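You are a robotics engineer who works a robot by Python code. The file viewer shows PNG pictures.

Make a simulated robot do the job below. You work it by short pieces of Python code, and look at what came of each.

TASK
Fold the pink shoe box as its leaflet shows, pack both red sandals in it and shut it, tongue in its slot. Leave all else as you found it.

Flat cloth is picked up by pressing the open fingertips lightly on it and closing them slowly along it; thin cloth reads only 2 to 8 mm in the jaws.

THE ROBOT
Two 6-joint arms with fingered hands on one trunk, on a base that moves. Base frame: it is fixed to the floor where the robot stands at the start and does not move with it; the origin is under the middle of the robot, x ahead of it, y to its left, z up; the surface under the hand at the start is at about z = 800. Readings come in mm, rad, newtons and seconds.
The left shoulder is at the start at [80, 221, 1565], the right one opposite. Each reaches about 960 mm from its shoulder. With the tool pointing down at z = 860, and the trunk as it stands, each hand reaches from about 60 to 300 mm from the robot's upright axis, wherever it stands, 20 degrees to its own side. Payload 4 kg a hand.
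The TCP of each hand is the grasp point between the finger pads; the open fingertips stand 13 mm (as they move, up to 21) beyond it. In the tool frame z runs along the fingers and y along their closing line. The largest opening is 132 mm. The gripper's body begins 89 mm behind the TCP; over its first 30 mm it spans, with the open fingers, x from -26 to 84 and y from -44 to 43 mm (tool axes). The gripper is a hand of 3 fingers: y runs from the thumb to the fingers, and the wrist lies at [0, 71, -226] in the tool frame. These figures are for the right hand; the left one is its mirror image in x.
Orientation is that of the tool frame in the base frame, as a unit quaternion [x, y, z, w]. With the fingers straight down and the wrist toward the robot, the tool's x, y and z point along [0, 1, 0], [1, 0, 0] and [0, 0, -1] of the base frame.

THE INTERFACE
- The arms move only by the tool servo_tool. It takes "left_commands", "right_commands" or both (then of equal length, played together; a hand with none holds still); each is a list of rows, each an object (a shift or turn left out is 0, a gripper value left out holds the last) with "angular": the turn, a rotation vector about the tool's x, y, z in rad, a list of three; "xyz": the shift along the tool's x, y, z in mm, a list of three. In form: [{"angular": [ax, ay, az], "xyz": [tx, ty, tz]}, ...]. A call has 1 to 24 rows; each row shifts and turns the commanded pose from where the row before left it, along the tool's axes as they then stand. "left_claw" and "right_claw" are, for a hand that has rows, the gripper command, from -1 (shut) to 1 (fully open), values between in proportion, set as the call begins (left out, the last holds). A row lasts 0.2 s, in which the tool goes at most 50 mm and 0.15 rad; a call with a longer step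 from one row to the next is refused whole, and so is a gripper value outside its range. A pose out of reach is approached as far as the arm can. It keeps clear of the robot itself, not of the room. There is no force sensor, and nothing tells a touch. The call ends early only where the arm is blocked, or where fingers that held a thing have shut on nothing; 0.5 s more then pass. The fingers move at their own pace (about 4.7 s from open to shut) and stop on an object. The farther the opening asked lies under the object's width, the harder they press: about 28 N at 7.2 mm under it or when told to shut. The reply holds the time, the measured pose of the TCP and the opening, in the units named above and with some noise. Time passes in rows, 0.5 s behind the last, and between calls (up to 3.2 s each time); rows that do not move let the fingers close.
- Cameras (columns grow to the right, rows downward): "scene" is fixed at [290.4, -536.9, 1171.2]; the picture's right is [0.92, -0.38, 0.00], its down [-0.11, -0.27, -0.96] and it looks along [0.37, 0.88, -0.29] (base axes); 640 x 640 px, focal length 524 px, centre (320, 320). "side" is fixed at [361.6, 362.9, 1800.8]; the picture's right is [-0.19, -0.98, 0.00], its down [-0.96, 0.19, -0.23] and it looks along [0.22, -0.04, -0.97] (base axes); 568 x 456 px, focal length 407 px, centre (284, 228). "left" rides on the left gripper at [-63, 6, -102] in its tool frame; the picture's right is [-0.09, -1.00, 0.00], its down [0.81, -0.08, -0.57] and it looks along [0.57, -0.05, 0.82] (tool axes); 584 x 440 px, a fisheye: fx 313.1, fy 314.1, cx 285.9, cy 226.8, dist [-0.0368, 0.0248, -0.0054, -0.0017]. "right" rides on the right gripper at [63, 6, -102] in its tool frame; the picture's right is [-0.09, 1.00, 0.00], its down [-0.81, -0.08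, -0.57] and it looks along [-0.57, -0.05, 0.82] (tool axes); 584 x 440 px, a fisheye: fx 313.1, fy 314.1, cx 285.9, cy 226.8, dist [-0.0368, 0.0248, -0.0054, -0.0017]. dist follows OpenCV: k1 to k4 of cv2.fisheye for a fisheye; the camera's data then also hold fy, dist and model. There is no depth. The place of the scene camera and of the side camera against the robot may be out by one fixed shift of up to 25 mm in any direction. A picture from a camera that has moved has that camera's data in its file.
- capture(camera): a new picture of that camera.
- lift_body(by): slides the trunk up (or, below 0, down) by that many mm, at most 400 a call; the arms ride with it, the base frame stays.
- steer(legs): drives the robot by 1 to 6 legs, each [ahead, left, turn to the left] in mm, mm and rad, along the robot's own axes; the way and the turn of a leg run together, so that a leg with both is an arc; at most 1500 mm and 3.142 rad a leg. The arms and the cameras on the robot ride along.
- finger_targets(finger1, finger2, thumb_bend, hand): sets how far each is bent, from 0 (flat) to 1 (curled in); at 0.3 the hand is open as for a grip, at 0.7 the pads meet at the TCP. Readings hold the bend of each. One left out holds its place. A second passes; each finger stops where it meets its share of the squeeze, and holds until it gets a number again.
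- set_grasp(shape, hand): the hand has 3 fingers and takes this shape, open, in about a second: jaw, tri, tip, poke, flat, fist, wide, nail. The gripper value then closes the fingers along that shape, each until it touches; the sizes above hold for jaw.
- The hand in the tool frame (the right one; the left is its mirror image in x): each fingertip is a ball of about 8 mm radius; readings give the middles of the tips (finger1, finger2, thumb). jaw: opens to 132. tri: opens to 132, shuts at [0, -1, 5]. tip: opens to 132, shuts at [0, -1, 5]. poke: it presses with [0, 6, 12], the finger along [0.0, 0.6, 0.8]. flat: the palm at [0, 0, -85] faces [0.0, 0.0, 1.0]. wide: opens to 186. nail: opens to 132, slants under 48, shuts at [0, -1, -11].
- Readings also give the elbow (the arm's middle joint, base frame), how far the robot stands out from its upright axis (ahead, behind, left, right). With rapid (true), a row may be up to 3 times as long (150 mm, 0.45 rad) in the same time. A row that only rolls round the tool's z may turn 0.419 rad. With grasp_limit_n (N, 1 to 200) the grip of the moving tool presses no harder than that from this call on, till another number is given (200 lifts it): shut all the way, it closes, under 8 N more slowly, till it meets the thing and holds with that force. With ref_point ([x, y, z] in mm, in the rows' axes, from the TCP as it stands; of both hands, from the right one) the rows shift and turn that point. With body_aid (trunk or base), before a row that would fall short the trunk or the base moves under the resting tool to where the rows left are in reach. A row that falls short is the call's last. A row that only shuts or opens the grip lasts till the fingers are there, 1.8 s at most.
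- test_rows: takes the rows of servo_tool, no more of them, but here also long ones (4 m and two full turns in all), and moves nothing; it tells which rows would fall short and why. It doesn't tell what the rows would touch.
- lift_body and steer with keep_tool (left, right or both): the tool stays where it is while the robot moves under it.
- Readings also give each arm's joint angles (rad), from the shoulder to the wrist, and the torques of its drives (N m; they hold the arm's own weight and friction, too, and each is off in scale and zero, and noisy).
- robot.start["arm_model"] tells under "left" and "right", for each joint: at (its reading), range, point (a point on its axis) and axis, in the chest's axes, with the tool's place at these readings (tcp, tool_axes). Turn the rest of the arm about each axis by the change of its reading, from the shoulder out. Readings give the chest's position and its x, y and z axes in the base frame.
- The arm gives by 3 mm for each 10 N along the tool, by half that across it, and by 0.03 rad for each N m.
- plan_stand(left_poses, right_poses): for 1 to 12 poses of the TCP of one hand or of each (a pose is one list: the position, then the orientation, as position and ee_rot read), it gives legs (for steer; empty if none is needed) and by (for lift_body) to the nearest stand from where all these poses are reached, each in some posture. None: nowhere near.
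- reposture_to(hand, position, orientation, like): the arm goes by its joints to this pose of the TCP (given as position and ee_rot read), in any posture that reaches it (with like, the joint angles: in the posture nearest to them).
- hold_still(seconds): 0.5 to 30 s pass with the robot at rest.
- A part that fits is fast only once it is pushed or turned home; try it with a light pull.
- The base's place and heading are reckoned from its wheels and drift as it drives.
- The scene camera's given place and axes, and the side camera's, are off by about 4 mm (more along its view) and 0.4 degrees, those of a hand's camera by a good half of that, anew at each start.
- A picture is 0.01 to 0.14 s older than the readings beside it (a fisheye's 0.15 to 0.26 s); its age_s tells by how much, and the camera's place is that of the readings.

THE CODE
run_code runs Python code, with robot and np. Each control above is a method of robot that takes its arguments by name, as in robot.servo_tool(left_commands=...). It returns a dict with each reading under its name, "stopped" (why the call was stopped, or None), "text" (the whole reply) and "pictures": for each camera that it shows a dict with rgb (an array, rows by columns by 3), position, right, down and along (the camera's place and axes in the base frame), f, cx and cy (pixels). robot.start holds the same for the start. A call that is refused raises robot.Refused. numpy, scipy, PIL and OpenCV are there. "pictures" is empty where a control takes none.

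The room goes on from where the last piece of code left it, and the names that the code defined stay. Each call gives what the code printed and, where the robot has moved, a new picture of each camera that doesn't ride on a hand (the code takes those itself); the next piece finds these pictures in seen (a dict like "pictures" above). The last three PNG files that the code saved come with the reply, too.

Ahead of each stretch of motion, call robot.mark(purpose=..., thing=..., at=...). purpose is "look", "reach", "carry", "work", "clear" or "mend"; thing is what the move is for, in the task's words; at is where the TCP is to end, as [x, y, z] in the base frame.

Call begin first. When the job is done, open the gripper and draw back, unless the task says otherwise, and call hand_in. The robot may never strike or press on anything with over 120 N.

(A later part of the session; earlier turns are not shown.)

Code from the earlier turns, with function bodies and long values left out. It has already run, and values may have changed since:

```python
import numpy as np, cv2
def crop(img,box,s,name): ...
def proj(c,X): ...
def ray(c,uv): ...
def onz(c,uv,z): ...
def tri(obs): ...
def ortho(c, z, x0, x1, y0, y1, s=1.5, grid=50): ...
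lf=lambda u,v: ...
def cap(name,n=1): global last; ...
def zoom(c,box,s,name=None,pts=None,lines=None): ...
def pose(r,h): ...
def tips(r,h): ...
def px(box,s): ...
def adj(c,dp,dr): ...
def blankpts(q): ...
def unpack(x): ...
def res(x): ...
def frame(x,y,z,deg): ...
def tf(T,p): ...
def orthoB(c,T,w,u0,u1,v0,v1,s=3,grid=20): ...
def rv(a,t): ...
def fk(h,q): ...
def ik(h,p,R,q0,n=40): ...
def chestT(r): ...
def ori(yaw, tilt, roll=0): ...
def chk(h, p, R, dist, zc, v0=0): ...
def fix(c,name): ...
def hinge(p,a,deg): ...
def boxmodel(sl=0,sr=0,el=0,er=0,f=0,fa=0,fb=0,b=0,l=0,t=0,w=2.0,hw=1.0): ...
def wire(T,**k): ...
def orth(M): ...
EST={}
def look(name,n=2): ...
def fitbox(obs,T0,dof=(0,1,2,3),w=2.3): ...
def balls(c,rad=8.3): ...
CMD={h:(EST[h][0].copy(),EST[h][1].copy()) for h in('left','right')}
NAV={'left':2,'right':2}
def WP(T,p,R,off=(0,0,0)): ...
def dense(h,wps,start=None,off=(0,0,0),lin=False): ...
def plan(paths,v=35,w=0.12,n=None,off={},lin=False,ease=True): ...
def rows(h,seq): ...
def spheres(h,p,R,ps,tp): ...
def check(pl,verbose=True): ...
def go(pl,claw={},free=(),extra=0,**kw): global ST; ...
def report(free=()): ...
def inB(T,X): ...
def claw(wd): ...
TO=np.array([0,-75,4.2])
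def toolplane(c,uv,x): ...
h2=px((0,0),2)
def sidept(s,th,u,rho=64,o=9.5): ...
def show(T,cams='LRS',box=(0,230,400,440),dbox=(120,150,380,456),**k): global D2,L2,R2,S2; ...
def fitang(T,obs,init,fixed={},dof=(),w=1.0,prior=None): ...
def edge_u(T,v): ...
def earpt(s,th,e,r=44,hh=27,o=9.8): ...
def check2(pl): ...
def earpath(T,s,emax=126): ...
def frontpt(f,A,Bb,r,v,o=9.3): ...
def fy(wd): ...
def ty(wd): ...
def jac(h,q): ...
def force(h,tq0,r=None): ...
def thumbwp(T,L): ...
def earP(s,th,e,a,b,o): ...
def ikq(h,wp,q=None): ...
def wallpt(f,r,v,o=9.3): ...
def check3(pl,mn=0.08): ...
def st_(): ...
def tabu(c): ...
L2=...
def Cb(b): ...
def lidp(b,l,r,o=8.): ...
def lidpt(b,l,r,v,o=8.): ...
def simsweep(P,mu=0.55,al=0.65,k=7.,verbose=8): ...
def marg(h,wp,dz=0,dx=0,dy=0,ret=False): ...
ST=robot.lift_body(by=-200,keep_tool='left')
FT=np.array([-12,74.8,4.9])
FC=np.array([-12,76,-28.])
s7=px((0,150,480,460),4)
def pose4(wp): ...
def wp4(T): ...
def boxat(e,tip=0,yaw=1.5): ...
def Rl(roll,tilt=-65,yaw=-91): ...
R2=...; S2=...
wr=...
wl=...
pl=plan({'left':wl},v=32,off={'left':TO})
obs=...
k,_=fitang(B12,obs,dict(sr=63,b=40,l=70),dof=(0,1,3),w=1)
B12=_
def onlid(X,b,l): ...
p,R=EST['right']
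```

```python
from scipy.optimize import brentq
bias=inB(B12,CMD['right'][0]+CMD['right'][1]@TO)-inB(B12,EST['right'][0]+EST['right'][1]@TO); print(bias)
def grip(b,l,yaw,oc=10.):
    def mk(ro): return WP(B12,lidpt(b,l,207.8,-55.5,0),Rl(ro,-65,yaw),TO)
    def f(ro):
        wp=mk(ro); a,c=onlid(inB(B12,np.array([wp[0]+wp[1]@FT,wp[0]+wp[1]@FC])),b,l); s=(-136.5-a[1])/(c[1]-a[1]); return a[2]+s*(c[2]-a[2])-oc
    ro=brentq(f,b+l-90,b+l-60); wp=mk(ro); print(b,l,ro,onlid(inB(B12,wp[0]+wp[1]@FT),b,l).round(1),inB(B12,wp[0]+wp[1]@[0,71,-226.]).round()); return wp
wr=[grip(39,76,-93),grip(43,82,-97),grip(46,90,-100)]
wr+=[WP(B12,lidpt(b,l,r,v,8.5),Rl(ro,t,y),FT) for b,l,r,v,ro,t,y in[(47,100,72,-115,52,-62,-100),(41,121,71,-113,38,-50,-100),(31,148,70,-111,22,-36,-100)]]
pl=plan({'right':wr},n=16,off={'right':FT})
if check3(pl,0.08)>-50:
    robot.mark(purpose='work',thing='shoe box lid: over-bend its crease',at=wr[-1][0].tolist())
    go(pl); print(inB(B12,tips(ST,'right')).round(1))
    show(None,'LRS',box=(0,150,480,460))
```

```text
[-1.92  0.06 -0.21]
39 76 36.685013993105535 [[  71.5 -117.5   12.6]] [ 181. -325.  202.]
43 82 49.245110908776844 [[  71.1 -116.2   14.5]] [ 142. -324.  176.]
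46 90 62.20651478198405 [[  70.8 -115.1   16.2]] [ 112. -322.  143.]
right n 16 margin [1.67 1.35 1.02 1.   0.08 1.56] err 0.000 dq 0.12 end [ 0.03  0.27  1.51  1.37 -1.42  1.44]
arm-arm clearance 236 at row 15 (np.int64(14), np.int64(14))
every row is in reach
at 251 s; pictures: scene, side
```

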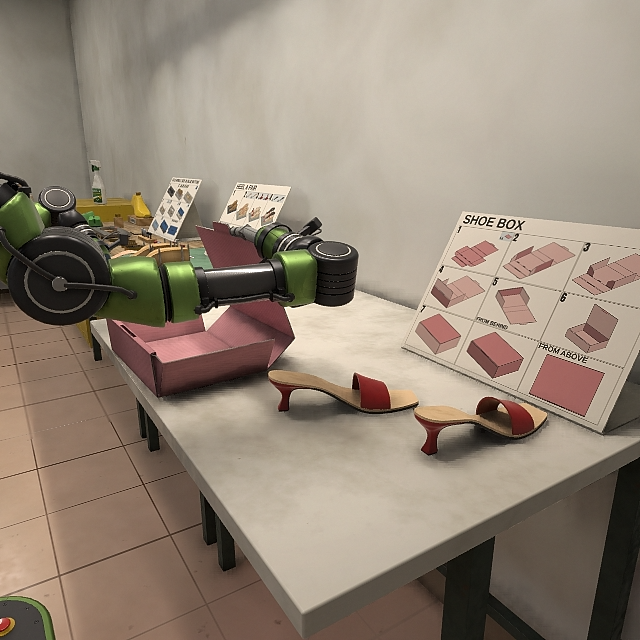

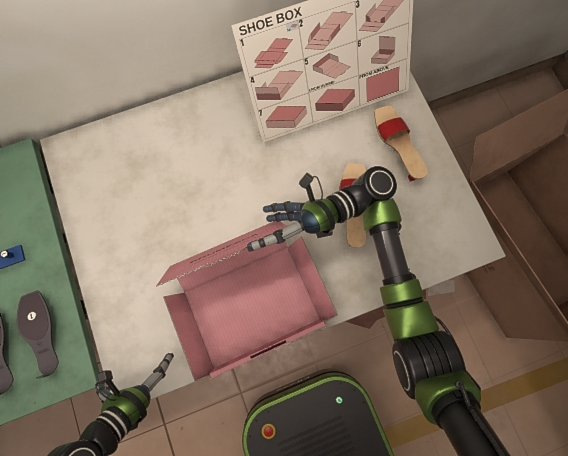

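```python
wr=[grip(39,76,-95),grip(43,81,-100),grip(46,87,-103)]
wr+=[WP(B12,lidpt(b,l,r,v,o),Rl(ro,t,y),FT) for b,l,r,v,o,ro,t,y in[(48,98,71,-115,9.5,50,-61,-106),(41,121,71,-113,8.5,36,-49,-104),(31,148,70,-111,8.5,20,-36,-102)]]
pl=plan({'right':wr},n=16,off={'right':FT})
W_=np.array([inB(B12,p+R@[0,71,-226.]) for p,R in pl['right']]); print(W_.round().tolist())
if W_[:,2].min()>133 and check3(pl,0.09)>-50:
    robot.mark(purpose='work',thing='shoe box lid: over-bend its crease',at=wr[-1][0].tolist())
    go(pl); print(inB(B12,tips(ST,'right')).round(1))
    show(None,'LRS',box=(0,150,480,460))
```

```text
39 76 37.95845926722193 [[  71.3 -116.9   13.5]] [ 174. -325.  196.]
43 81 50.206514781983984 [[  70.8 -115.1   16.2]] [ 136. -322.  168.]
46 87 61.21500434257459 [[  70.5 -113.9   18. ]] [ 113. -319.  139.]
[[187.0, -325.0, 203.0], [164.0, -324.0, 190.0], [147.0, -323.0, 177.0], [132.0, -321.0, 163.0], [120.0, -320.0, 148.0], [106.0, -317.0, 141.0], [90.0, -314.0, 145.0], [80.0, -309.0, 150.0], [76.0, -302.0, 163.0], [75.0, -294.0, 175.0], [77.0, -285.0, 186.0], [83.0, -276.0, 197.0], [91.0, -266.0, 207.0], [102.0, -256.0, 216.0], [111.0, -247.0, 221.0], [116.0, -243.0, 223.0]]
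right n 16 margin [1.68 1.33 1.01 0.95 0.12 1.52] err 0.000 dq 0.13 end [ 0.03  0.28  1.51  1.36 -1.4   1.48]
arm-arm clearance 241 at row 15 (np.int64(14), np.int64(14))
every row is in reach
left p [321.1 678.2 863.1] dev [-0.5  0.3  0.2] [ 0.  0. -2.] w 132.0 tq [-1.67  5.45  5.22  1.6   0.34  0.03]
right p [526.  373.7 904.9] dev [ 1.6 -0.9  1.1] [ 3.  2. 11.] w 132.0 tq [-1.32 11.26  6.06  1.09 -0.31  0.13]
t 254.7 chest z 1335.1
[[ 219.2 -115.7   60. ]
 [ 197.6 -110.6   51.7]
 [ 200.9    3.9  149.1]]
at 255 s; pictures: scene, side, a.png, b.png, c.png
```

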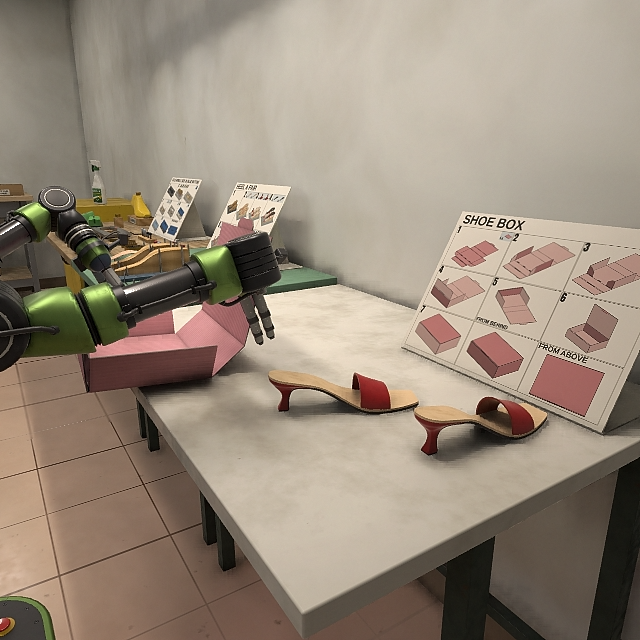

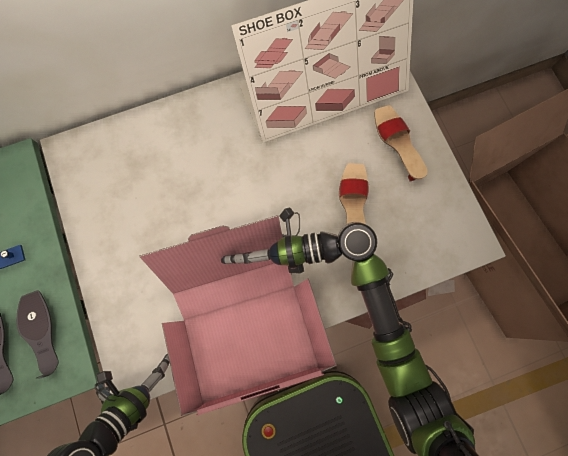

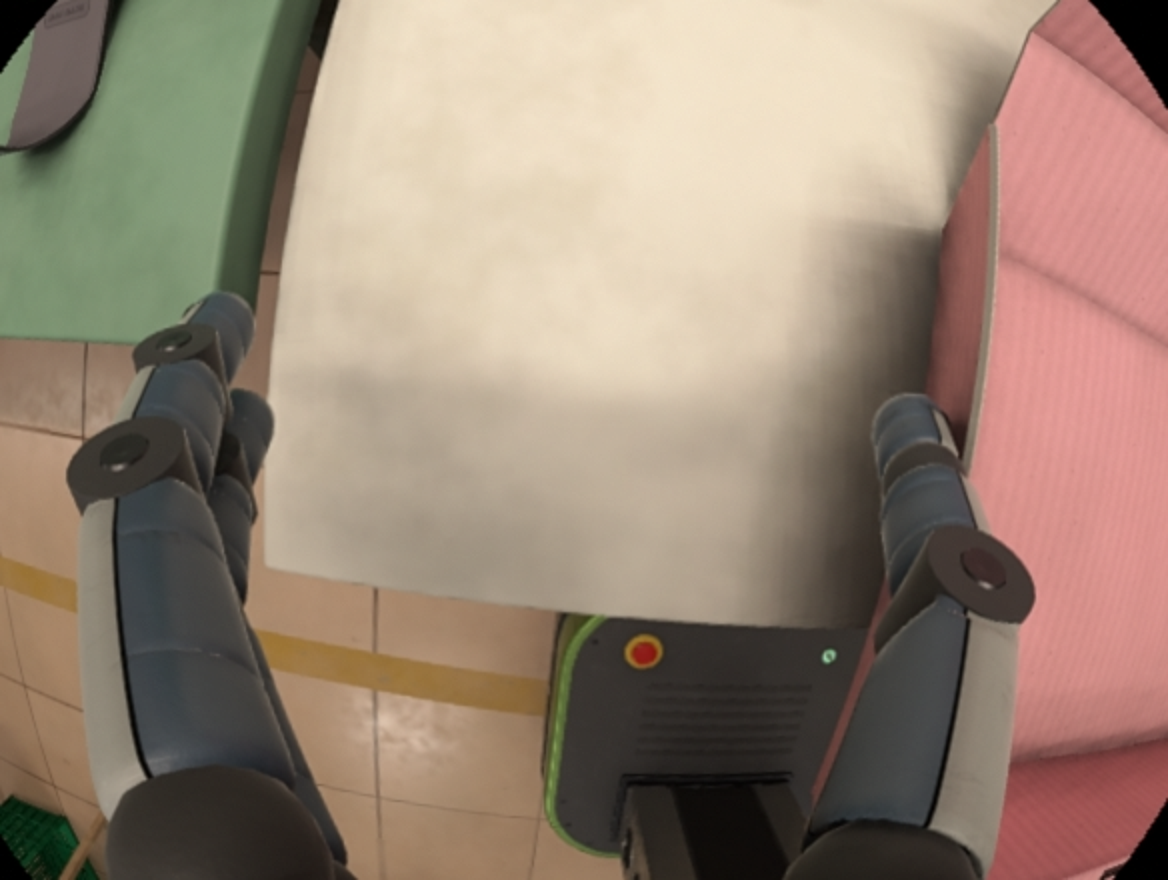

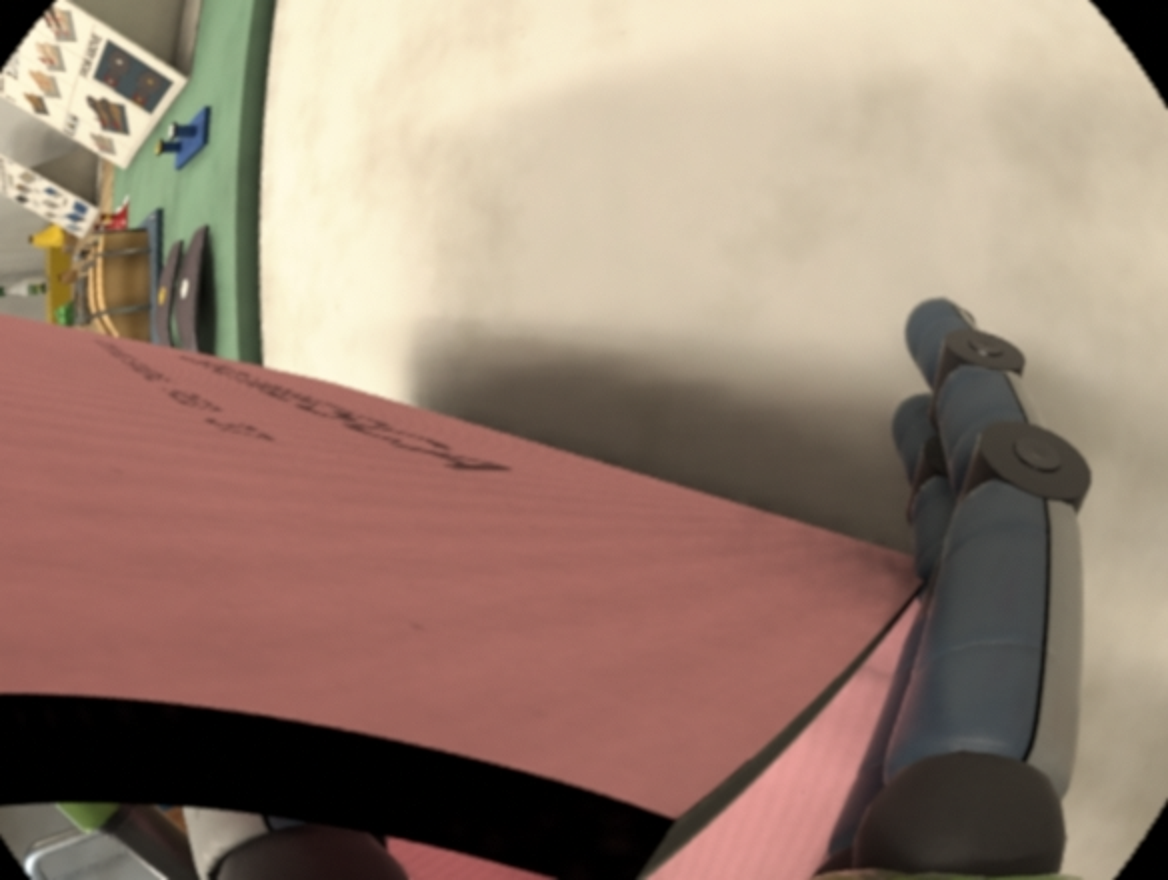

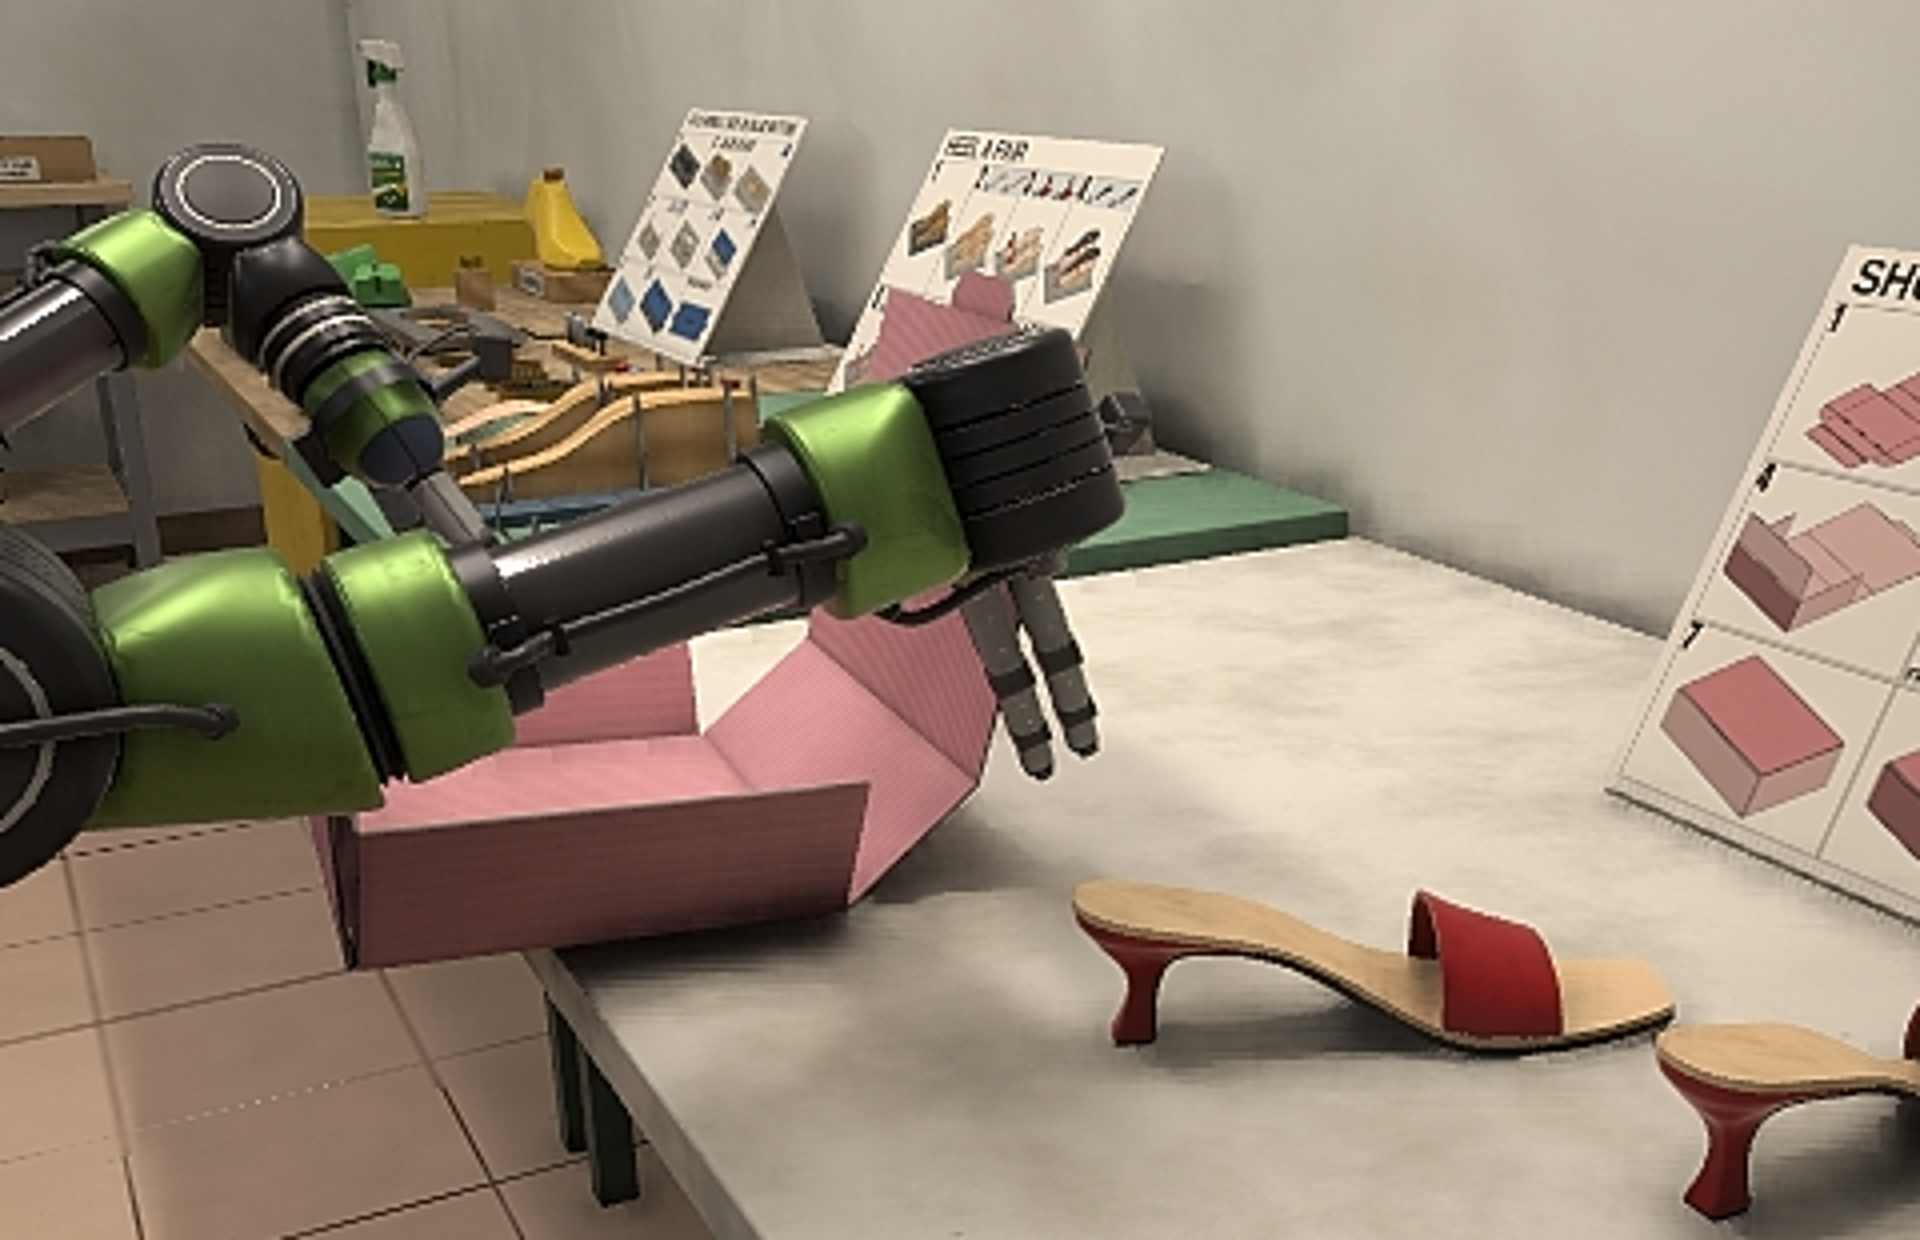

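```python
D2=look('side',3); zoom(D2,(110,190,380,440),5,'a.png'); d5=px((110,190,380,440),5)
obs=[(S2,'lid',2,s7(888,287)),(S2,'lid',0,s7(978,781)),(S2,'lid',1,s7(808,637)),(S2,'sideR',2,s7(869,781)),(S2,'sideR',3,s7(360,835)),(S2,'sideR',0,s7(358,968)),(S2,'sideR',1,s7(846,907)),(S2,'back',1,s7(702,735)),(L2,'sideL',2,h2(994,125)),(L2,'lid',1,h2(1031,31))]
k,B13=fitang(B12,obs,dict(sl=62,sr=63,b=30,l=40),dof=(0,1,3),w=1)
print(inB(B12,B13[:3,3]),[edge_u(B13,v) for v in(-136,0,136)])
print(inB(B13,tips(ST,'right')).round(1),inB(B13,tips(ST,'left')).round(1))
p,R=EST['right']; print(onlid(inB(B13,np.vstack([p+np.array(ST['right_fingertips'])@R.T,p+R@FC,p+R@[0,0,-88],p+R@[0,-27,-88],p+R@[63,6,-102]])),k['b'],k['l']).round(1))
zoom(S2,(0,150,400,440),4,'b.png',None,wire(B13,**k,f=86,fa=90,fb=90,el=90,er=90))
```

```text
{'sl': 64.7, 'sr': 66.9, 'b': 39.1, 'l': 34.7} [231.27 422.58 800.     4.72] res [ 0.2 -1.6 -0.  -0.1  0.8 -0.6 -2.6 -0.6 -2.3  6.3  2.3  7.5  0.6  0.2  1.8 -0.3 -0.2  1.3  0.  -3.8]
[-75.23  50.74   0.  ] [np.float64(77.61696222220203), np.float64(66.29063456627574), np.float64(54.964306910349435)]
[[ 313.2 -127.8   60. ]
 [ 291.1 -125.5   51.7]
 [ 279.9  -11.5  149.1]] [[113.6 322.4  64.5]
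 [ 92.3 318.7  53.1]
 [122.2 172.5  58.7]]
[[  25.1 -127.4   49. ]
 [  11.  -125.1   30.2]
 [ 101.5  -11.2   -7.8]
 [  30.1 -148.    14.4]
 [ 114.7 -127.6  -29.7]
 [ 129.5 -106.7  -38.2]
 [ 156.5 -146.2   16.3]]
at 255 s; pictures: a.png, b.png
```

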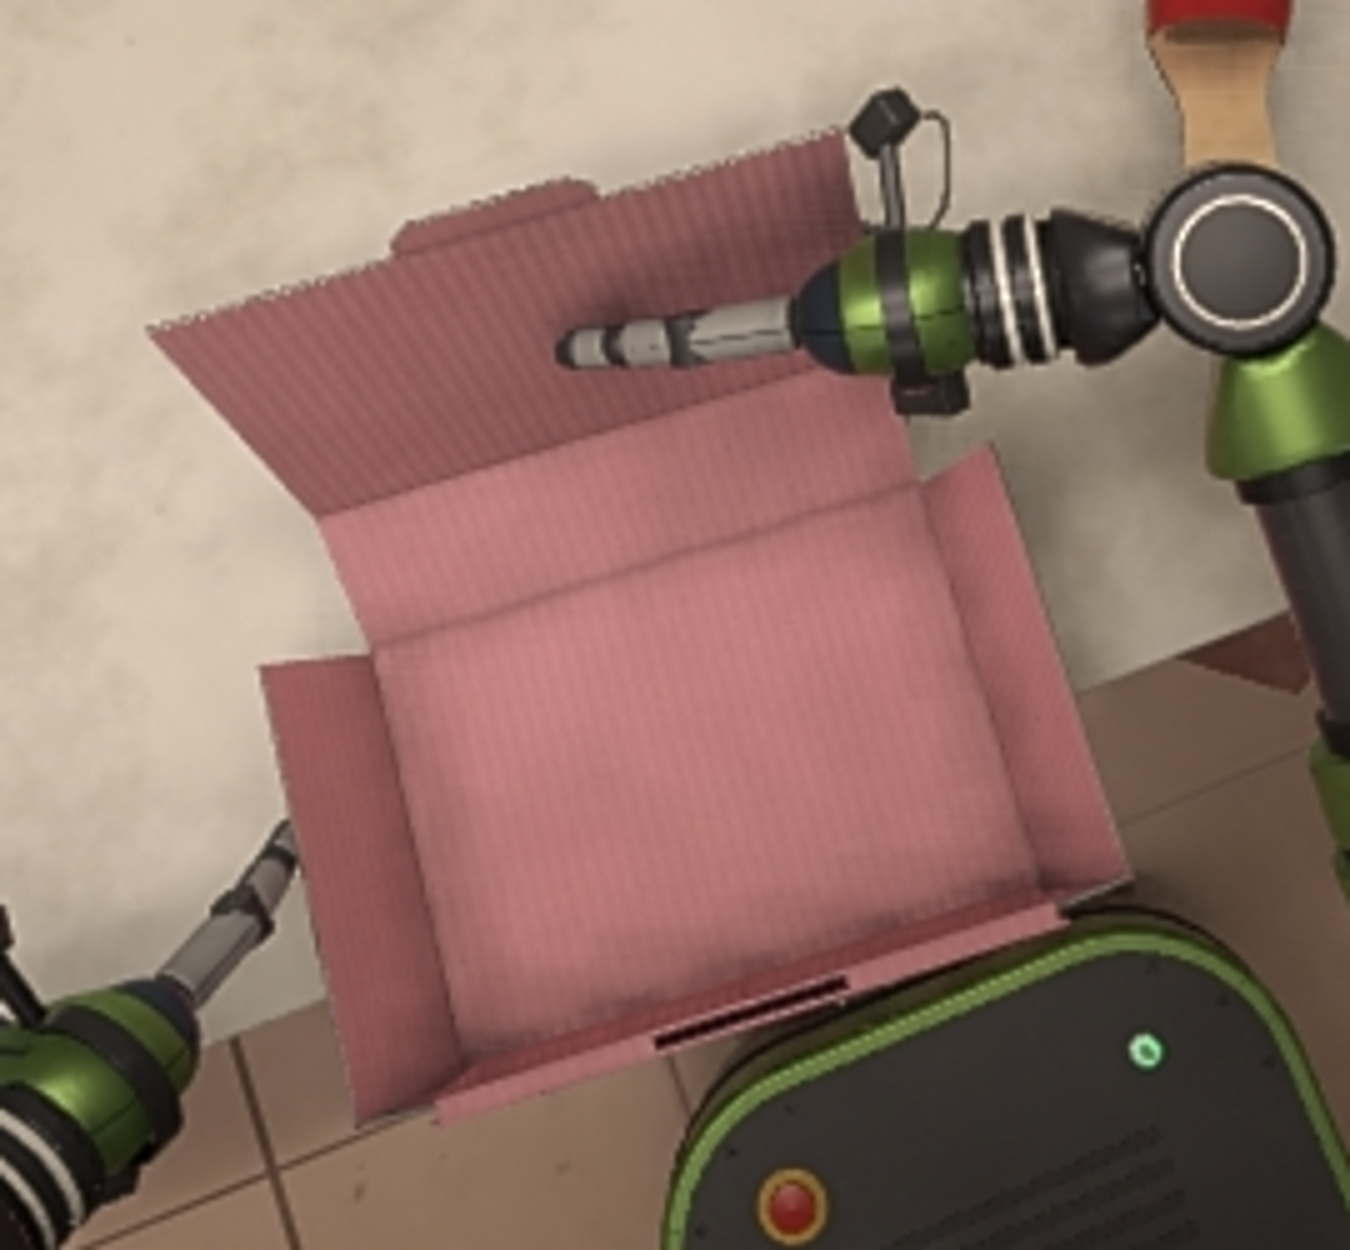

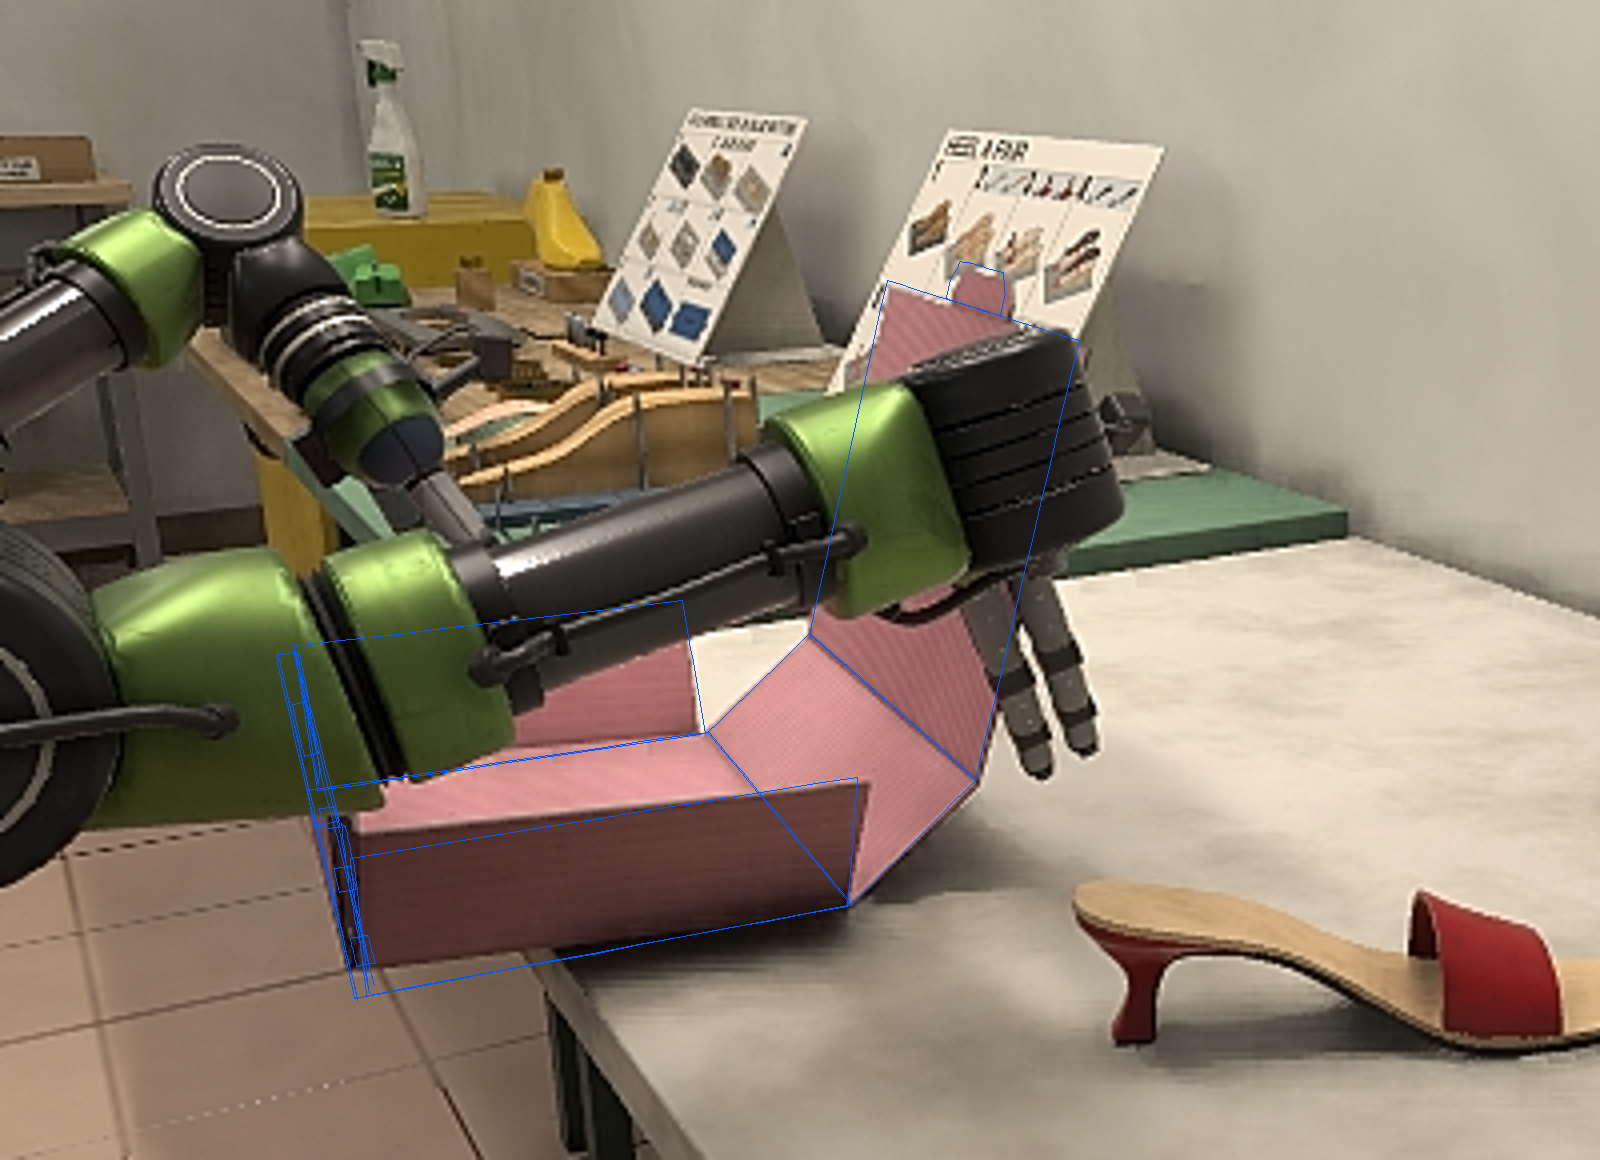

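```python
def Lf(roll): return ori(90+np.degrees(np.arctan2(12*np.cos(np.radians(roll))-1,150)),0,roll)
Rc=B13[:3,:3].T@CMD['right'][1]; t0=inB(B13,CMD['right'][0]+CMD['right'][1]@TO); print(t0)
wr=thumbwp(B13,[(t0+[-7,-24,8],Rc),(t0+[8,-34,75],Rc),((322,-22,286),ori(-92,-14,32)),((385,40,290),ori(-87,0,35))])
wl=thumbwp(B13,[((118,184,72),ori(97,0,-27)),((88,180,116),ori(97,0,-26)),((-38,20,116),Lf(-25)),((-42,-62,80),Lf(-25)),((-32,-75,48),Lf(-25))])
pl=plan({'left':wl,'right':wr},n=17,off={'left':TO,'right':TO})
for p,R in pl['right']: print(onlid(inB(B13,np.array([p+R@TO,p+R@FT,p+R@[63,6,-102.]])),39,34.7).round().tolist())
cl=check3(pl,0.1)
```

```text
[278.76 -10.87 146.51]
[[99.0, -21.0, -12.0], [10.0, -136.0, 25.0], [155.0, -155.0, 10.0]]
[[108.0, -37.0, -18.0], [19.0, -152.0, 18.0], [165.0, -171.0, 4.0]]
[[129.0, -41.0, -21.0], [40.0, -156.0, 16.0], [185.0, -176.0, 2.0]]
[[149.0, -43.0, -22.0], [60.0, -159.0, 15.0], [206.0, -178.0, 0.0]]
[[170.0, -45.0, -22.0], [81.0, -160.0, 15.0], [227.0, -179.0, 0.0]]
[[185.0, -45.0, -21.0], [102.0, -165.0, 14.0], [248.0, -177.0, -5.0]]
[[198.0, -43.0, -21.0], [124.0, -169.0, 12.0], [269.0, -172.0, -11.0]]
[[211.0, -40.0, -20.0], [144.0, -171.0, 10.0], [289.0, -165.0, -17.0]]
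[[223.0, -36.0, -18.0], [164.0, -172.0, 8.0], [308.0, -157.0, -22.0]]
[[233.0, -32.0, -15.0], [182.0, -171.0, 7.0], [324.0, -147.0, -26.0]]
[[240.0, -27.0, -11.0], [198.0, -170.0, 7.0], [337.0, -137.0, -29.0]]
[[245.0, -21.0, -4.0], [211.0, -166.0, 10.0], [347.0, -124.0, -29.0]]
[[251.0, -7.0, 10.0], [226.0, -155.0, 20.0], [359.0, -104.0, -20.0]]
[[256.0, 8.0, 24.0], [237.0, -141.0, 31.0], [367.0, -84.0, -9.0]]
[[261.0, 23.0, 38.0], [248.0, -126.0, 42.0], [375.0, -63.0, 2.0]]
[[264.0, 35.0, 48.0], [255.0, -115.0, 50.0], [380.0, -48.0, 10.0]]
[[266.0, 40.0, 53.0], [258.0, -110.0, 54.0], [383.0, -41.0, 14.0]]
left n 17 margin [ 1.32  0.57 -0.05  1.96  0.04  1.09] err 0.000 dq 0.17 end [-0.55 -0.55  2.41  0.45 -1.18  1.9 ]
right n 17 margin [1.62 1.41 0.69 1.49 0.4  1.14] err 0.000 dq 0.09 end [-0.25  0.7   1.62  0.51 -1.55  1.84]
arm-arm clearance 129 at row 16 (np.int64(2), np.int64(22))
left hand would fall short: row 9, 10, 11, 12, 13, 14, 15, 16, 17 (row 9: the arm would meet the robot's body; short by 23.0 mm and 0.0 rad; another posture of the arm reaches the last pose; with body_aid the robot looks for a place from which the rows are in reach)
at 255 s; pictures: scene, side
```

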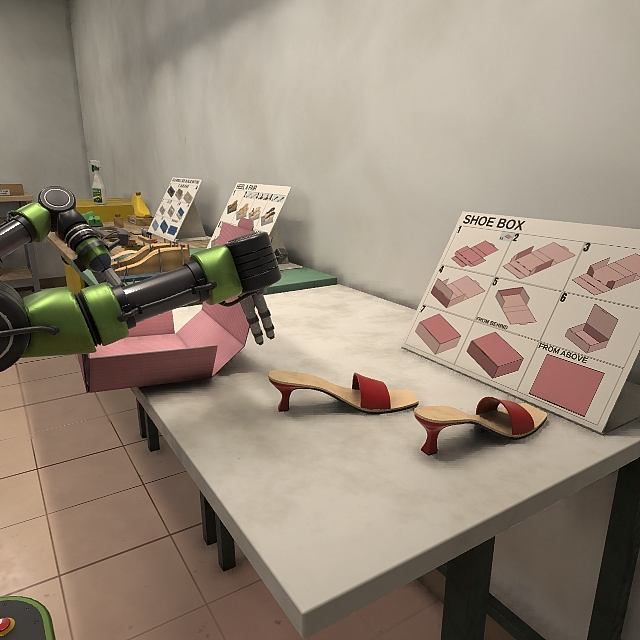

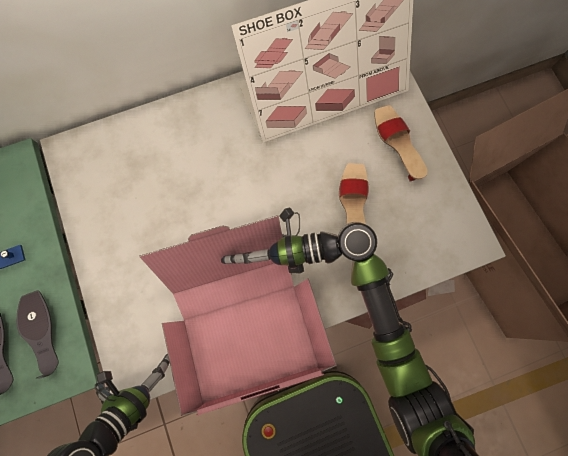

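```python
wr=thumbwp(B13,[(t0+[-7,-28,10],Rc)]); wl=thumbwp(B13,[((118,188,66),ori(97,0,-27))])
pl=plan({'left':wl,'right':wr},n=4,off={'left':TO,'right':TO})
def liftb(by,keep=None):
    global ST
    z0=ST['chest position'][2]
    ST=robot.lift_body(by=by,**({'keep_tool':keep} if keep else {})); print(ST['stopped'])
    for h in('left','right'):
        if keep not in(h,'both'): CMD[h]=(CMD[h][0]+[0,0,ST['chest position'][2]-z0],CMD[h][1]); NAV[h]=1
    report(tuple(h for h in('left','right') if keep not in(h,'both')))
if check3(pl,0.1)>-50:
    robot.mark(purpose='mend',thing='shoe box: let go of it after it slid',at=(wr[-1][0]+[0,0,130]).tolist())
    if go(pl,free=('left','right')):
        liftb(130); show(None,'RSD',box=(0,150,480,460),dbox=(110,150,380,440))
```

```text
left n 4 margin [1.42 1.09 0.5  2.01 0.19 1.71] err 0.000 dq 0.02 end [ 0.45 -0.05  2.06  0.85 -1.82  1.28]
right n 4 margin [1.78 1.41 1.   1.49 0.55 1.5 ] err 0.000 dq 0.02 end [ 0.09  0.26  1.57  1.37 -1.46  1.51]
arm-arm clearance 246 at row 0 (np.int64(14), np.int64(14))
every row is in reach
left p [315.5 691.1 869.7] dev [-0.8 -1.6 -0. ] [-4. -0.  1.] w 131.6 tq [-0.63  6.27  5.03  0.83  0.42 -0.05]
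right p [517.7 345.2 913.8] dev [-2.  -0.9  0. ] [4. 0. 4.] w 130.8 tq [ 1.06 12.96  7.04  0.8  -0.09  0.  ]
t 256.8 chest z 1335.1
None
left p [316.1 691.3 999.5] dev [ 0.2 -0.6  1.1] [-2. -0.  0.] w 131.6 tq [-0.59  6.56  5.8   0.9   0.36 -0.01]
right p [ 518.5  346.1 1043.1] dev [-0.7  0.2  0.6] [3. 2. 4.] w 130.8 tq [-0.04 12.76  7.68  0.89  0.01 -0.03]
t 259.1 chest z 1463.8
at 259 s; pictures: scene, side, a.png, b.png, c.png
```

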